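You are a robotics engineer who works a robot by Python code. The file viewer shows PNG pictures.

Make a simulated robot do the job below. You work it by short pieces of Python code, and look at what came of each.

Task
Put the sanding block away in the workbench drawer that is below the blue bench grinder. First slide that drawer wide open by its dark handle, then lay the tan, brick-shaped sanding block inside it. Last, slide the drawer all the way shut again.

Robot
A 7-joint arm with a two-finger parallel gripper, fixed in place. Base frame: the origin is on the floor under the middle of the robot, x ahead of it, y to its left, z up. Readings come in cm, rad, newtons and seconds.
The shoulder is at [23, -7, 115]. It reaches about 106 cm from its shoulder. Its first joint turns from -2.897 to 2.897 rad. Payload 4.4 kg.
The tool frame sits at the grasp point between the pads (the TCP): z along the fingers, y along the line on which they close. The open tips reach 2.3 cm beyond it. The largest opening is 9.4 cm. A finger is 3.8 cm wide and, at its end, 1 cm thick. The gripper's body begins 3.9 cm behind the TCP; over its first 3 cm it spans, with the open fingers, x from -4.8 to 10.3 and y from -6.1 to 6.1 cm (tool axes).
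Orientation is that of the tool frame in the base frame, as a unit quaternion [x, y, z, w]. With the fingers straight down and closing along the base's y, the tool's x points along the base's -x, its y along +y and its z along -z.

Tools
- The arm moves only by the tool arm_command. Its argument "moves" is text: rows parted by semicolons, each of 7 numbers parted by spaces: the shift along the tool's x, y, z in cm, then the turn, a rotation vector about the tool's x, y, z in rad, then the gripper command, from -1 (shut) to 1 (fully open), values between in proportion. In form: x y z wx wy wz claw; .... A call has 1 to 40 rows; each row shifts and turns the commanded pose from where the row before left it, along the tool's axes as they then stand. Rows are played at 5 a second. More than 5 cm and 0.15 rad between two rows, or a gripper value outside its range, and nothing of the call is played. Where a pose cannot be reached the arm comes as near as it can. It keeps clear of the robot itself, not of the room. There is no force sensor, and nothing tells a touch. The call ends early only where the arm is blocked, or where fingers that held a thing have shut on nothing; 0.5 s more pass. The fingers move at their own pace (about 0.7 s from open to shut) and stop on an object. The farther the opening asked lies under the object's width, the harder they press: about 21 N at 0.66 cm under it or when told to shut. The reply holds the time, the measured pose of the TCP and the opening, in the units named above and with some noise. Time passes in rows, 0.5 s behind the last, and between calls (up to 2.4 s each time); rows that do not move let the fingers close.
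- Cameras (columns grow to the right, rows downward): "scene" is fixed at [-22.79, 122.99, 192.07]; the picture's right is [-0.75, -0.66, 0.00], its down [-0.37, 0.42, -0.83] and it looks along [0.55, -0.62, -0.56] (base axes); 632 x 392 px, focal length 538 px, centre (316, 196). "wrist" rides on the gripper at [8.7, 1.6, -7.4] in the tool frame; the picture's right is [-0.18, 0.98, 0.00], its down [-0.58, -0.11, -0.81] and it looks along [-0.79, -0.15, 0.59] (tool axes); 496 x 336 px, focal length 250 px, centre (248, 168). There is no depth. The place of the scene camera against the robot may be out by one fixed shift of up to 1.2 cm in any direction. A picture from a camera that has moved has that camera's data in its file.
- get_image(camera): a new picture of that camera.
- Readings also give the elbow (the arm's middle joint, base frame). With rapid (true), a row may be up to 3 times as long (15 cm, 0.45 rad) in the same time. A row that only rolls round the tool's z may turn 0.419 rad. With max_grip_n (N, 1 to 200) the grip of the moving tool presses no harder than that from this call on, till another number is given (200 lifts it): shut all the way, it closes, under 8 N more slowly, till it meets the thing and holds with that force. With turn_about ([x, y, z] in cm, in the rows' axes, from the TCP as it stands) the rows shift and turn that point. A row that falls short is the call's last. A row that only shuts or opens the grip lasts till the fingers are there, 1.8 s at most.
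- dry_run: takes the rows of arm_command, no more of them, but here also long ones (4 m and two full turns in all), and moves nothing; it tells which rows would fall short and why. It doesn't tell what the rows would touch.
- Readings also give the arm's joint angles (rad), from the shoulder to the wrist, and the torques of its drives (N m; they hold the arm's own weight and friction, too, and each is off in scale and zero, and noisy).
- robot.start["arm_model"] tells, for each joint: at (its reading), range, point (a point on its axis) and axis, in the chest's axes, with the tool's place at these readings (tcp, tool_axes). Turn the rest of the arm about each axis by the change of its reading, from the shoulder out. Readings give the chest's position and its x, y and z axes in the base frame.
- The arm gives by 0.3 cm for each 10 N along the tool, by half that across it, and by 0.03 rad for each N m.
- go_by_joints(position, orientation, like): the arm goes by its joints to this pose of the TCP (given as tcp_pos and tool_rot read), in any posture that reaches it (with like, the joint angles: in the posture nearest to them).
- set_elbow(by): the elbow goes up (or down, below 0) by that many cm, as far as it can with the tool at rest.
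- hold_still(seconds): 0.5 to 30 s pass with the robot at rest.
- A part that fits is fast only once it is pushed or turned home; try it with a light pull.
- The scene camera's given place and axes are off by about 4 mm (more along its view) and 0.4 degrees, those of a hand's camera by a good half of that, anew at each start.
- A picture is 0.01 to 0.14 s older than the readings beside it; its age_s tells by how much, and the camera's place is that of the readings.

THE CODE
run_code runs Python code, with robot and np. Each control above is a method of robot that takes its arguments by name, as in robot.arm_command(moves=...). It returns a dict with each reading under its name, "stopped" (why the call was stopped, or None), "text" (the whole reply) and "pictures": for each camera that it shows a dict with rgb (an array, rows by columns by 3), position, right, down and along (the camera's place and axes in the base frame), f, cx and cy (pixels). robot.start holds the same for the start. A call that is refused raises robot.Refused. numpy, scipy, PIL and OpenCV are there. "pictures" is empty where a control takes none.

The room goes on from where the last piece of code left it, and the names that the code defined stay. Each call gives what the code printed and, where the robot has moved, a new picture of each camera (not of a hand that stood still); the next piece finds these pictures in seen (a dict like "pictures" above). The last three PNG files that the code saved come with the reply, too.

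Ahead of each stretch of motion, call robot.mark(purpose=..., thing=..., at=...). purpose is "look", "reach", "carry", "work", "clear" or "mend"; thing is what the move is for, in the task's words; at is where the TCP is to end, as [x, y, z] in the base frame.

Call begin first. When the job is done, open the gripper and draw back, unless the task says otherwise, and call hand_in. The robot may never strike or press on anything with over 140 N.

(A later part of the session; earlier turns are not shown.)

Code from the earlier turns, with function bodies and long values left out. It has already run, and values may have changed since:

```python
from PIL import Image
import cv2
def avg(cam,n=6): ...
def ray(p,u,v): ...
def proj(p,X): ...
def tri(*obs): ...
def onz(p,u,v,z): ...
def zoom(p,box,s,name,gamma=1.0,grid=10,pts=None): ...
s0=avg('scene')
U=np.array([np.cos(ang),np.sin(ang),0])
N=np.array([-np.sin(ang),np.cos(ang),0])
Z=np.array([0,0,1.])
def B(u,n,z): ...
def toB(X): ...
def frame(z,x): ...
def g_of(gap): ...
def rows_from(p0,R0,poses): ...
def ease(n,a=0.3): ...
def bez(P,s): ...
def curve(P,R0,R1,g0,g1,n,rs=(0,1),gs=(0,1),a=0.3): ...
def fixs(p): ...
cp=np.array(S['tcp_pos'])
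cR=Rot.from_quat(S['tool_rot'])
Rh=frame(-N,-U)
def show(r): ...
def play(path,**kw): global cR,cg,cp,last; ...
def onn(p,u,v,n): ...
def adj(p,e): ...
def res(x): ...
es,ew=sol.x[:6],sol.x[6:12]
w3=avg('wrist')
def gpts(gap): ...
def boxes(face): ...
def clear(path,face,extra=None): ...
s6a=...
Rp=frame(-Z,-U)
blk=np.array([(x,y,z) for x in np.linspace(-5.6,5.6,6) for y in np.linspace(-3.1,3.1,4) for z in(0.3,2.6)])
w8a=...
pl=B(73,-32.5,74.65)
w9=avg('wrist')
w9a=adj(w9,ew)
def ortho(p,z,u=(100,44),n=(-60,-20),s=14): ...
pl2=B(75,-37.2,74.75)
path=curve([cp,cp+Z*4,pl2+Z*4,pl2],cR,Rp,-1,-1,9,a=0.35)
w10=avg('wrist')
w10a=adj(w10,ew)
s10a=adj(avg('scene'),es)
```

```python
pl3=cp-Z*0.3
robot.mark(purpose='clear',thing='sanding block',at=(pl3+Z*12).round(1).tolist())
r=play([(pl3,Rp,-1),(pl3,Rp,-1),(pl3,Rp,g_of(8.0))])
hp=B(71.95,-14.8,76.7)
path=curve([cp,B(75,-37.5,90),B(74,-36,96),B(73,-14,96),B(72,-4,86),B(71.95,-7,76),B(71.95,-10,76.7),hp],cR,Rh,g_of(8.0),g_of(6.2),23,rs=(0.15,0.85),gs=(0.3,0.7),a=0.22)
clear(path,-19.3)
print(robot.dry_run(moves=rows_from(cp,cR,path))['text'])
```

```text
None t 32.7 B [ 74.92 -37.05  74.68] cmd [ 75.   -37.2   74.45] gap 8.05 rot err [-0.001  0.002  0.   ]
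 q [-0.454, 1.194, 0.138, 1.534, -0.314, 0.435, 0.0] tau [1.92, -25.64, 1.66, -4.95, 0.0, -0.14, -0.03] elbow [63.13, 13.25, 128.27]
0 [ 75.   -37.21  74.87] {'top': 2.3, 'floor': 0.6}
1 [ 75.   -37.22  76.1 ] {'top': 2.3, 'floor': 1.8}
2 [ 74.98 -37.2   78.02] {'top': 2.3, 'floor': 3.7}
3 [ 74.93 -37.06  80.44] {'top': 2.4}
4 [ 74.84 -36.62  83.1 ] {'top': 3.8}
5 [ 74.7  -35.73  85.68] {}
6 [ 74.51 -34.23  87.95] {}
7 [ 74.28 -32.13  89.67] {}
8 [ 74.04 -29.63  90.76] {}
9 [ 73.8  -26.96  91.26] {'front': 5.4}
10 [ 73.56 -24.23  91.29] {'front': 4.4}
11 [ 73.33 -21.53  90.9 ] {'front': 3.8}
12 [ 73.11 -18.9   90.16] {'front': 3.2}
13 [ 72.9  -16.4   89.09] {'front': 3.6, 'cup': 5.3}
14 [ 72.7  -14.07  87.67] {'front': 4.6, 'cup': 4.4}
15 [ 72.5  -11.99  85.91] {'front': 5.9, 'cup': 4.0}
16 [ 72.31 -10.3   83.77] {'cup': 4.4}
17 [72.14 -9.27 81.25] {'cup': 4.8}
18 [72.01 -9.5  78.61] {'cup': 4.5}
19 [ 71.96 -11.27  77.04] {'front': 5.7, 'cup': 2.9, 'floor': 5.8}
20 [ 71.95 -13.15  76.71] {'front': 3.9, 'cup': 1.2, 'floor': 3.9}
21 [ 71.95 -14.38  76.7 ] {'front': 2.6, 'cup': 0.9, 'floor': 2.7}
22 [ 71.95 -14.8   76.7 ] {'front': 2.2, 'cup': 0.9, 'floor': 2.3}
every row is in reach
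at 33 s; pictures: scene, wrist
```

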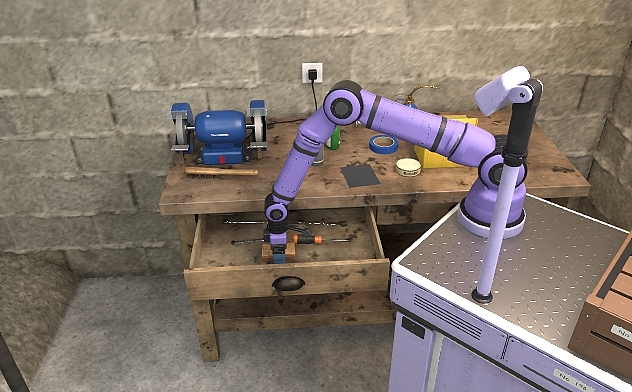

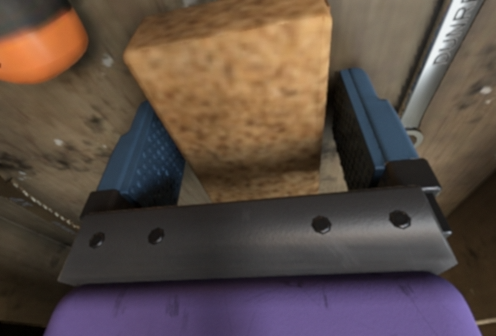

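```python
hp=B(72.0,-16.45,76.7)
path=curve([cp,B(75,-37.5,91),B(74,-36,98),B(73,-14,98),B(72,-3,87),B(72,-6,75.5),B(72,-10,76.7),hp],cR,Rh,g_of(8.0),g_of(6.2),24,rs=(0.15,0.82),gs=(0.3,0.7),a=0.22)
clear(path,-19.3)
t=robot.dry_run(moves=rows_from(cp,cR,path)+'; 0 0 35 0 0 0 -1')['text'];print(t)
if 'every row' in t:
    robot.mark(purpose='reach',thing='dark handle of the drawer',at=hp.round(1).tolist())
    r=play(path)
    w11=avg('wrist');w11a=adj(w11,ew);s11a=adj(avg('scene'),es)
    print(toB(w11['position']-cR.apply([8.83,1.61,-7.31])))
    zoom(w11a,(160,0,400,220),5,'a.png',0.5)
    zoom(s11a,(175,165,400,310),6,'b.png',0.8,grid=10)
```

```text
0 [ 75.   -37.21  74.87] {'top': 2.3, 'floor': 0.6}
1 [ 75.   -37.22  76.1 ] {'top': 2.3, 'floor': 1.8}
2 [ 74.98 -37.21  78.02] {'top': 2.3, 'floor': 3.7}
3 [ 74.94 -37.09  80.47] {'top': 2.4}
4 [ 74.86 -36.73  83.21] {'top': 3.5}
5 [ 74.73 -35.97  85.94] {'top': 5.9}
6 [ 74.56 -34.65  88.45] {}
7 [ 74.34 -32.7   90.49] {}
8 [ 74.1  -30.24  91.88] {}
9 [ 73.86 -27.51  92.61] {}
10 [ 73.62 -24.69  92.76] {'front': 5.9}
11 [ 73.39 -21.87  92.43] {'front': 5.3}
12 [ 73.17 -19.14  91.69] {'front': 4.6}
13 [ 72.95 -16.54  90.58] {'front': 4.5}
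14 [ 72.75 -14.12  89.1 ] {'front': 5.2, 'cup': 5.7}
15 [ 72.56 -11.96  87.26] {'cup': 5.0}
16 [ 72.38 -10.19  85.06] {'cup': 4.9}
17 [72.22 -9.02 82.48] {'cup': 5.2}
18 [72.09 -8.95 79.68] {'cup': 5.1}
19 [ 72.02 -10.56  77.51] {'cup': 3.5}
20 [ 72.   -12.88  76.78] {'front': 4.1, 'cup': 1.5, 'floor': 4.2}
21 [ 72.   -14.8   76.69] {'front': 2.2, 'cup': 0.9, 'floor': 2.3}
22 [ 72.   -16.03  76.7 ] {'front': 1.0, 'cup': 0.9, 'floor': 1.1}
23 [ 72.   -16.45  76.7 ] {'front': 0.6, 'cup': 0.9, 'floor': 0.8}
every row is in reach
None t 37.9 B [ 71.77 -16.25  76.77] cmd [ 72.   -16.45  76.7 ] gap 6.14 rot err [-0.     0.004 -0.   ]
 q [-1.527, 1.611, -0.592, 1.302, -0.661, 1.33, 0.99] tau [0.73, -25.0, -7.84, -2.31, -0.64, 0.65, 0.02] elbow [27.58, 38.88, 109.63]
[ 72.01 -16.18  76.64]
at 38 s; pictures: scene, wrist, a.png, b.png
```

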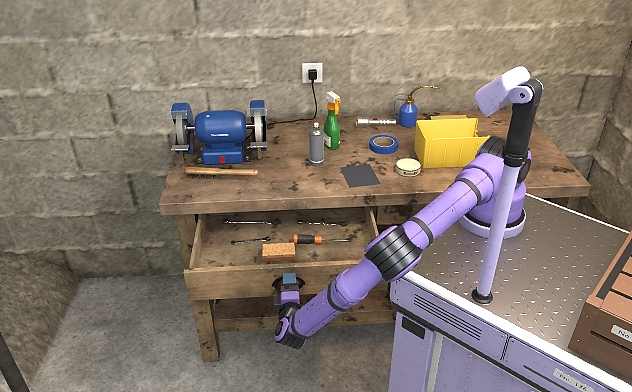

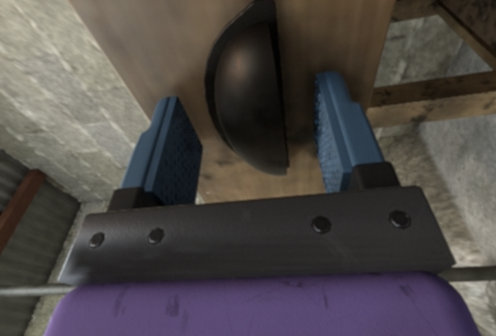

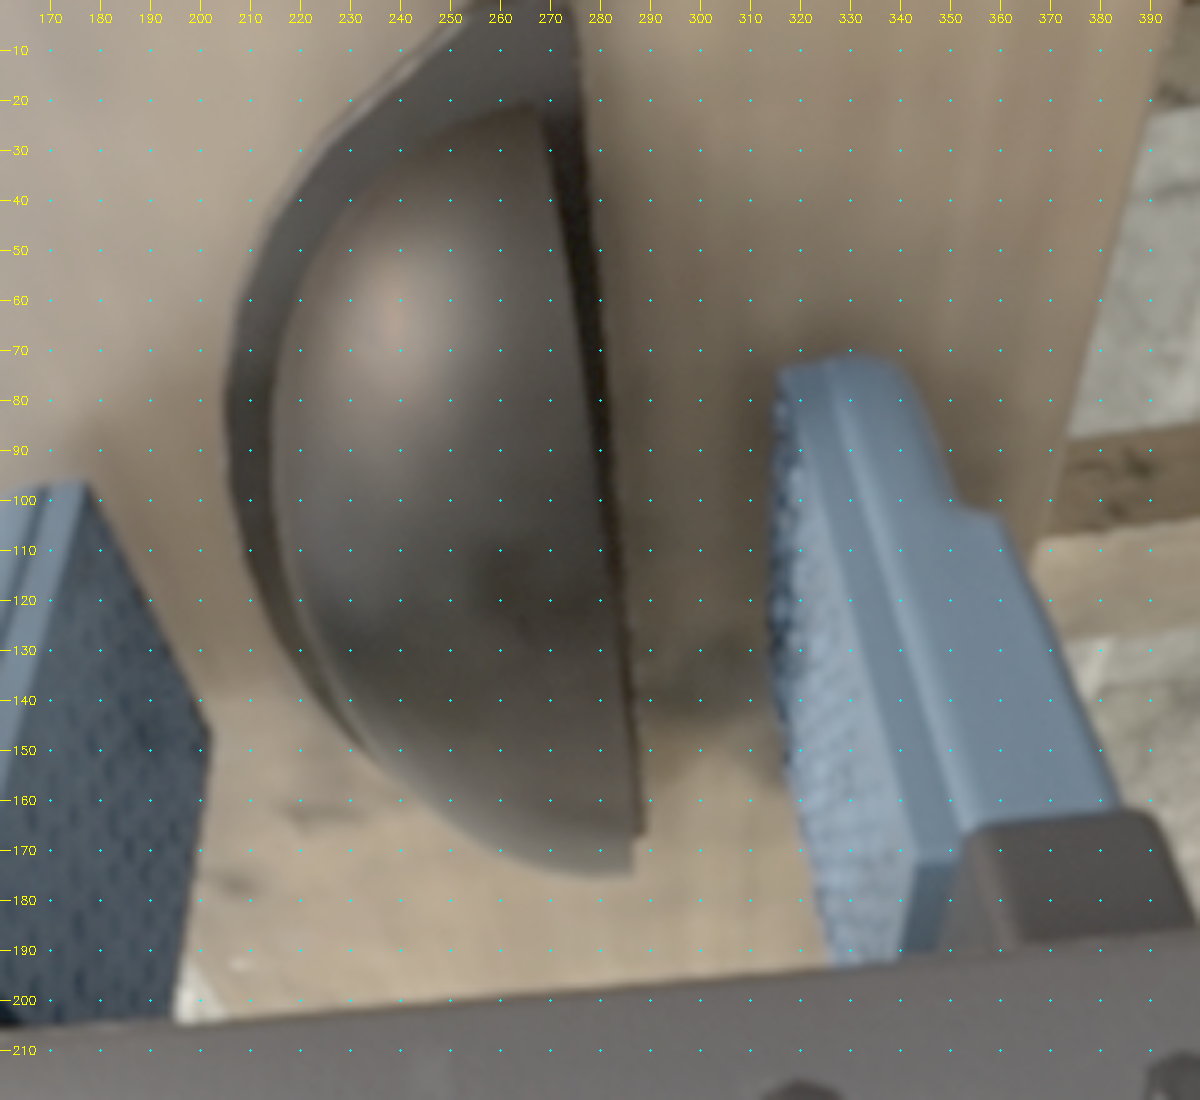

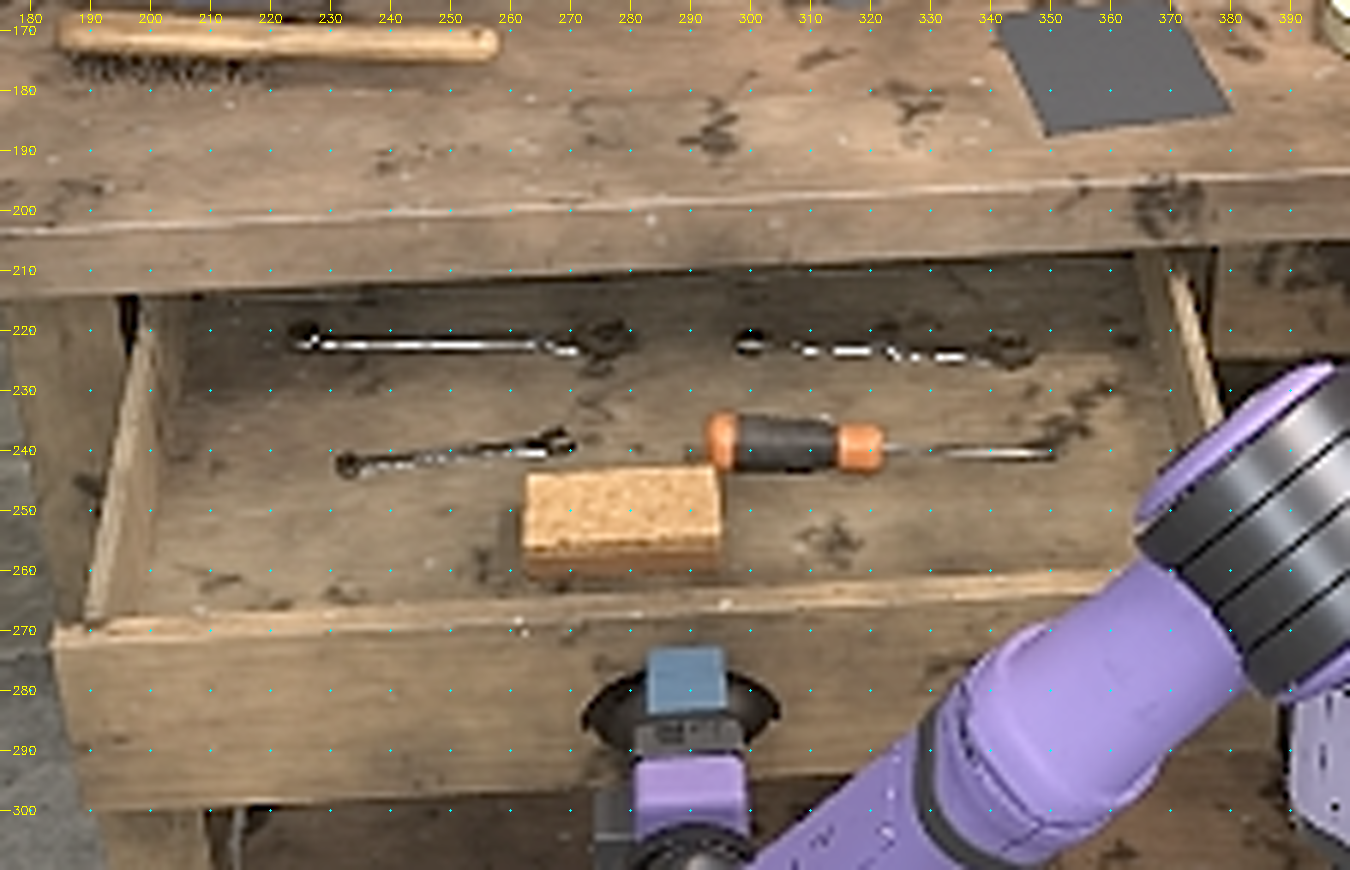

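```python
h1=B(72.0,-16.6,76.85)
end=B(71.95,-51.45,76.75)
path=curve([h1,end],Rh,Rh,-1,-1,24,a=0.3)
t=robot.dry_run(moves=rows_from(cp,cR,[(h1,Rh,-1)]+path))['text'];print(t)
if 'every row' in t:
    r=play([(h1,Rh,g_of(4.6)),(h1,Rh,-1)])
    if 3.0<r['finger_gap']<4.1:
        robot.mark(purpose='work',thing='drawer, slid shut by its dark handle',at=B(71.95,-50.8,76.8).round(1).tolist())
        r=play(path)
        w12=avg('wrist');w12a=adj(w12,ew);s12a=adj(avg('scene'),es)
        print(toB(w12['position']-cR.apply([8.83,1.61,-7.31])))
        a=np.hstack([w3['rgb'],w12['rgb']]);a=(255*(a/255.)**.6).astype(np.uint8)
        Image.fromarray(cv2.resize(a,None,fx=1.8,fy=1.8,interpolation=cv2.INTER_CUBIC)).save('a.png')
        a=np.vstack([s0['rgb'][190:250,170:400],s12a['rgb'][190:250,170:400]]);a=(255*(a/255.)**.7).astype(np.uint8)
        Image.fromarray(cv2.resize(a,None,fx=6,fy=6,interpolation=cv2.INTER_CUBIC)).save('b.png')
```

```text
every row is in reach
None t 38.6 B [ 71.89 -16.32  76.92] cmd [ 72.   -16.6   76.85] gap 3.37 rot err [-0.     0.004 -0.   ]
 q [-1.527, 1.607, -0.592, 1.307, -0.663, 1.326, 0.99] tau [1.16, -24.83, -8.52, -2.36, -0.84, 0.89, -0.03] elbow [27.22, 38.89, 109.9]
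None t 43.6 B [ 71.75 -50.7   77.06] cmd [ 71.95 -51.45  76.75] gap 3.36 rot err [ 0.003  0.001 -0.001]
 q [-1.166, 1.726, -0.843, 1.415, -0.883, 0.843, 1.129] tau [10.99, -22.08, -14.3, 0.26, -1.05, -0.21, -0.01] elbow [43.97, 33.87, 105.08]
[ 71.91 -50.67  76.9 ]
at 44 s; pictures: scene, wrist, a.png, b.png
```

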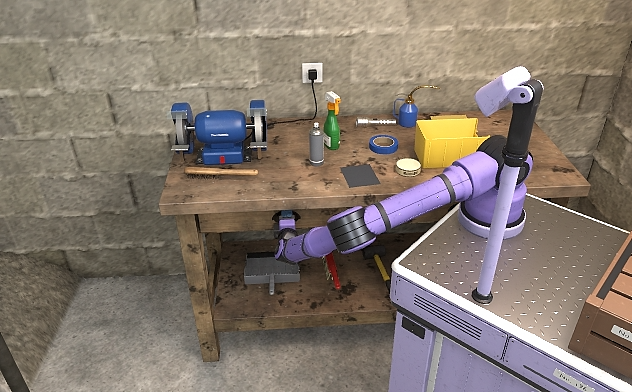

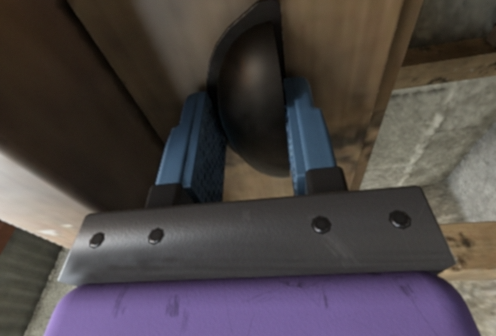

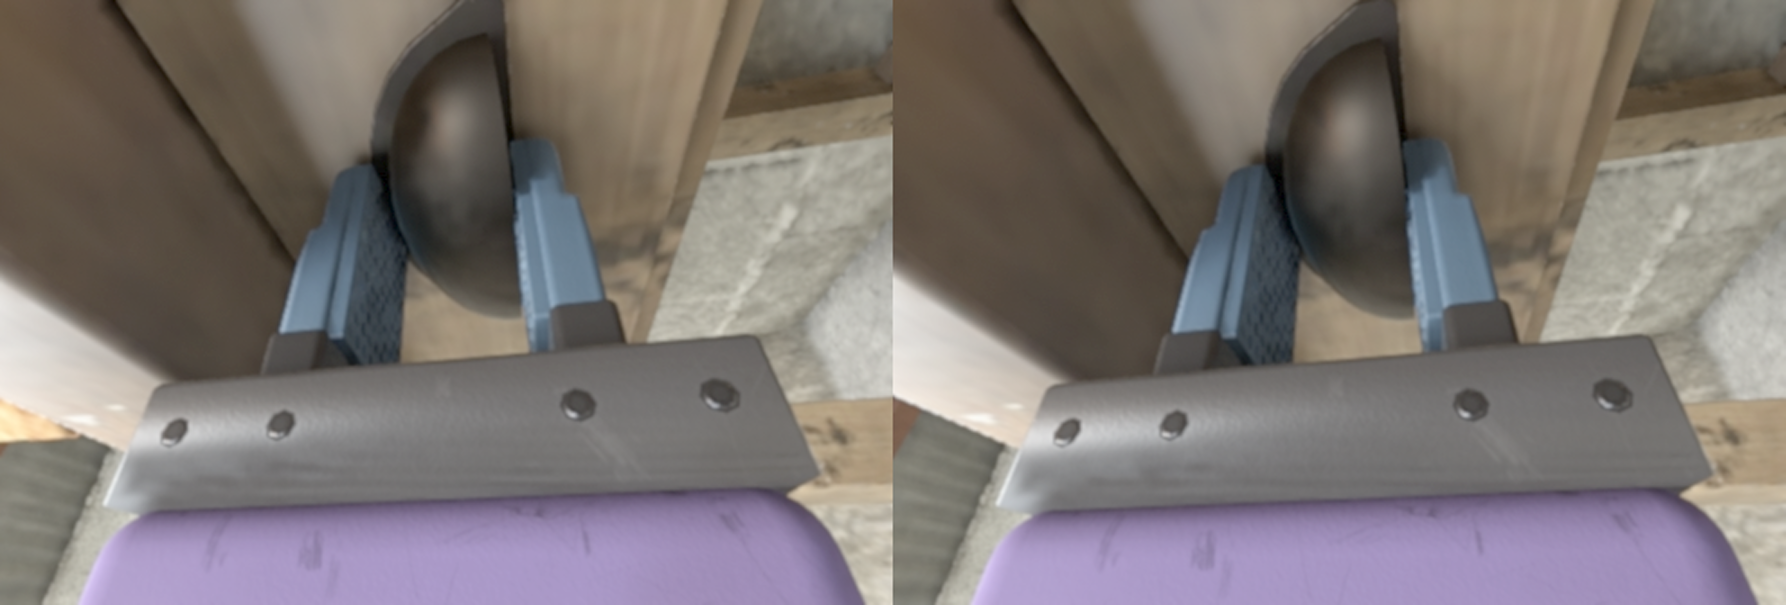

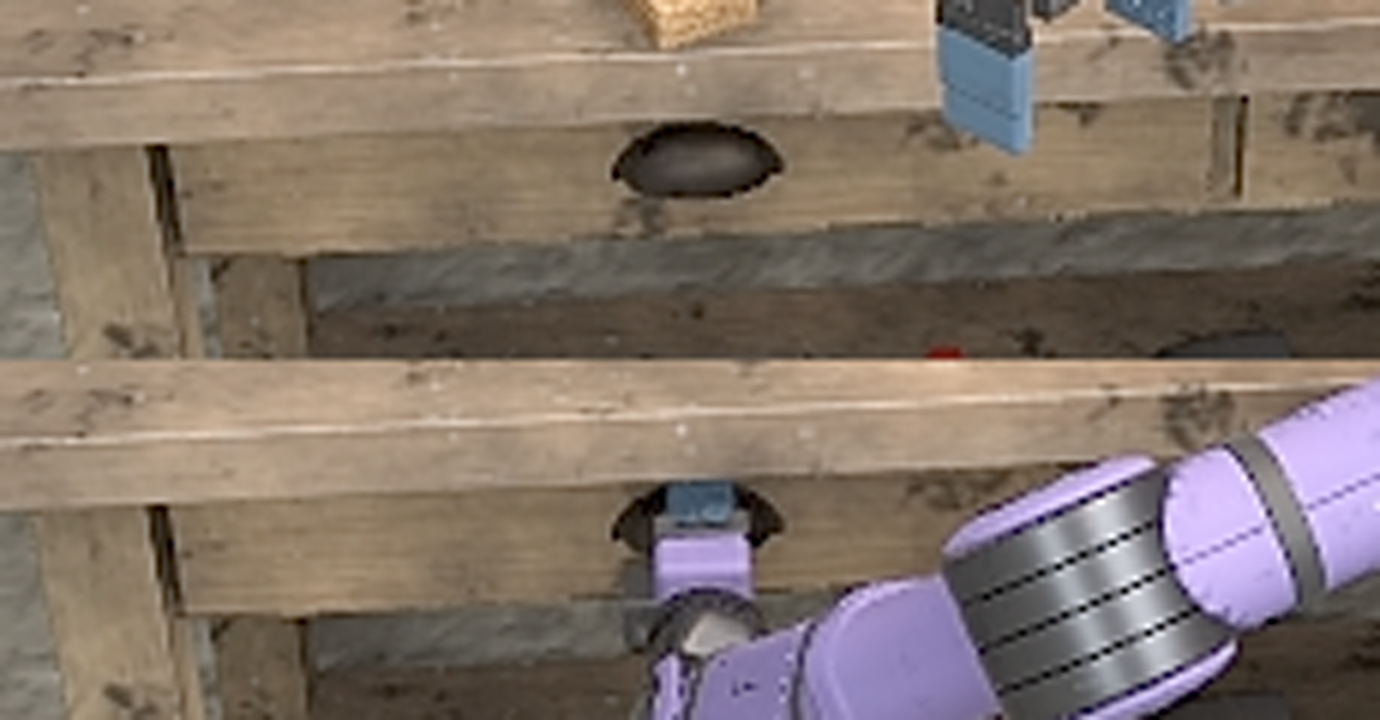

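```python
p1=B(71.95,-50.75,76.8)
fin=B(72,-34,83)
path=[(p1,Rh,g_of(4.5)),(p1,Rh,g_of(6.2))]+curve([p1,B(72,-44,76.8),B(72,-39,77.5),fin],Rh,Rh,g_of(6.2),1,10,gs=(0.4,0.9),a=0.35)
clear(path,-53.5)
t=robot.dry_run(moves=rows_from(cp,cR,path))['text'];print(t)
if 'every row' in t:
    robot.mark(purpose='clear',thing='dark handle of the shut drawer',at=fin.round(1).tolist())
    r=play(path)
    s13=avg('scene');w13a=adj(avg('wrist'),ew)
    a=np.vstack([s0['rgb'][80:300,150:480],s13['rgb'][80:300,150:480]]);a=(255*(a/255.)**.8).astype(np.uint8)
    Image.fromarray(cv2.resize(a,None,fx=3.3,fy=3.3,interpolation=cv2.INTER_CUBIC)).save('b.png')
```

```text
0 [ 71.95 -50.75  76.8 ] {'top': 0.7, 'front': 0.4, 'cup': 0.1, 'floor': 1.6}
1 [ 71.95 -50.75  76.8 ] {'top': 0.7, 'front': 0.4, 'cup': 1.0, 'floor': 0.8}
2 [ 71.95 -50.2   76.8 ] {'top': 1.2, 'front': 1.0, 'cup': 1.0, 'floor': 1.2}
3 [ 71.96 -48.66  76.83] {'top': 1.8, 'front': 2.5, 'cup': 1.0, 'floor': 2.6}
4 [ 71.98 -46.44  76.95] {'top': 1.7, 'front': 4.8, 'cup': 2.1, 'floor': 4.8}
5 [ 71.99 -43.99  77.28] {'top': 2.3, 'cup': 4.3}
6 [ 71.99 -41.59  77.88] {'top': 3.7}
7 [ 72.   -39.31  78.82] {'top': 5.9}
8 [ 72.   -37.2   80.11] {}
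9 [ 72.   -35.47  81.52] {}
10 [ 72.   -34.37  82.6 ] {}
11 [ 72. -34.  83.] {}
every row is in reach
None t 46.3 B [ 72.03 -33.99  83.11] cmd [ 72. -34.  83.] gap 9.37 rot err [-0.002 -0.002  0.004]
 q [-1.407, 1.541, -0.75, 1.555, -0.806, 1.004, 1.051] tau [1.72, -22.77, -10.08, -1.38, -0.5, 0.76, -0.01] elbow [33.45, 38.41, 113.18]
at 46 s; pictures: scene, wrist, b.png
```

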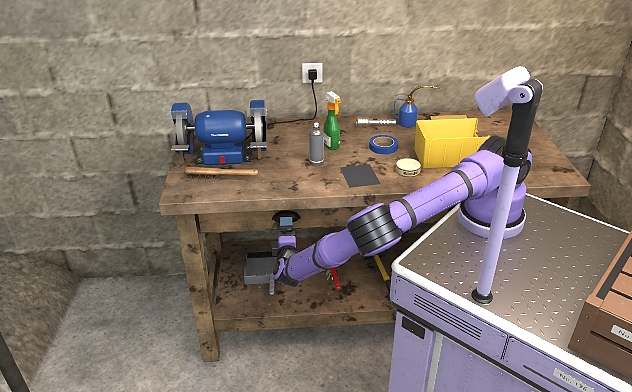

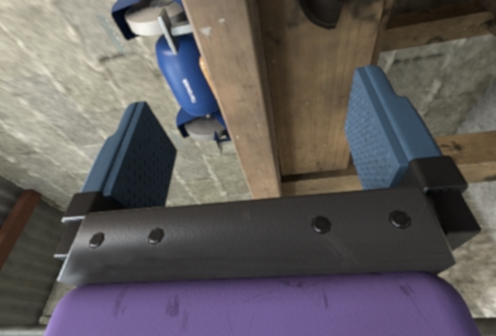

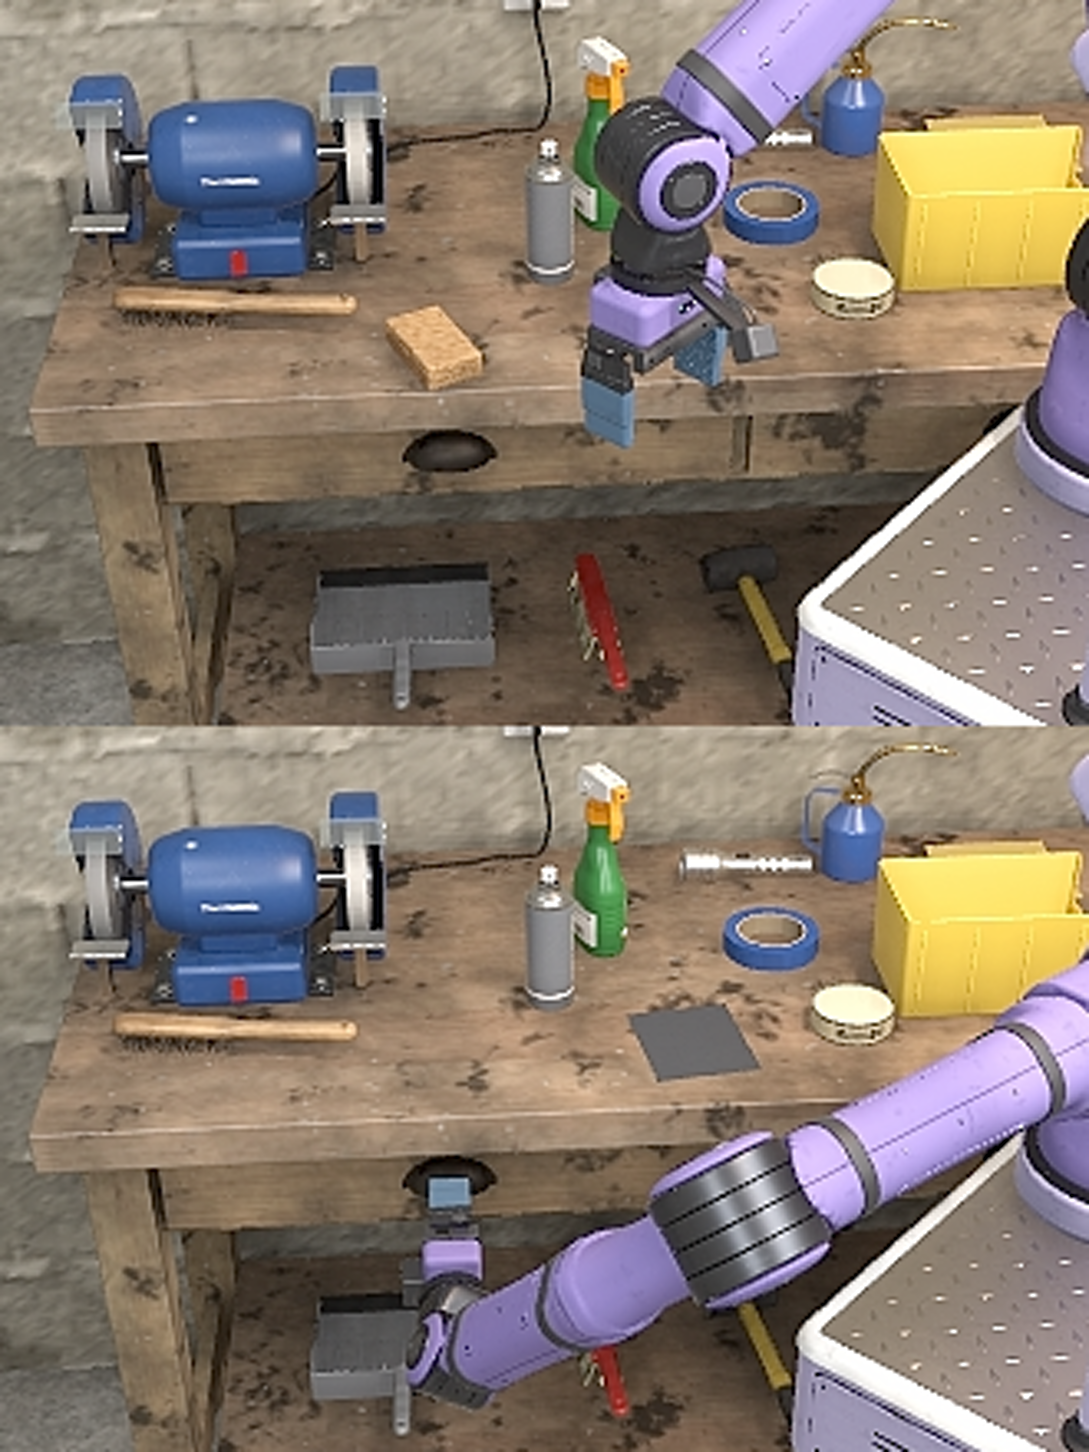

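Request:
hand_in()

```text
Handed in.
```

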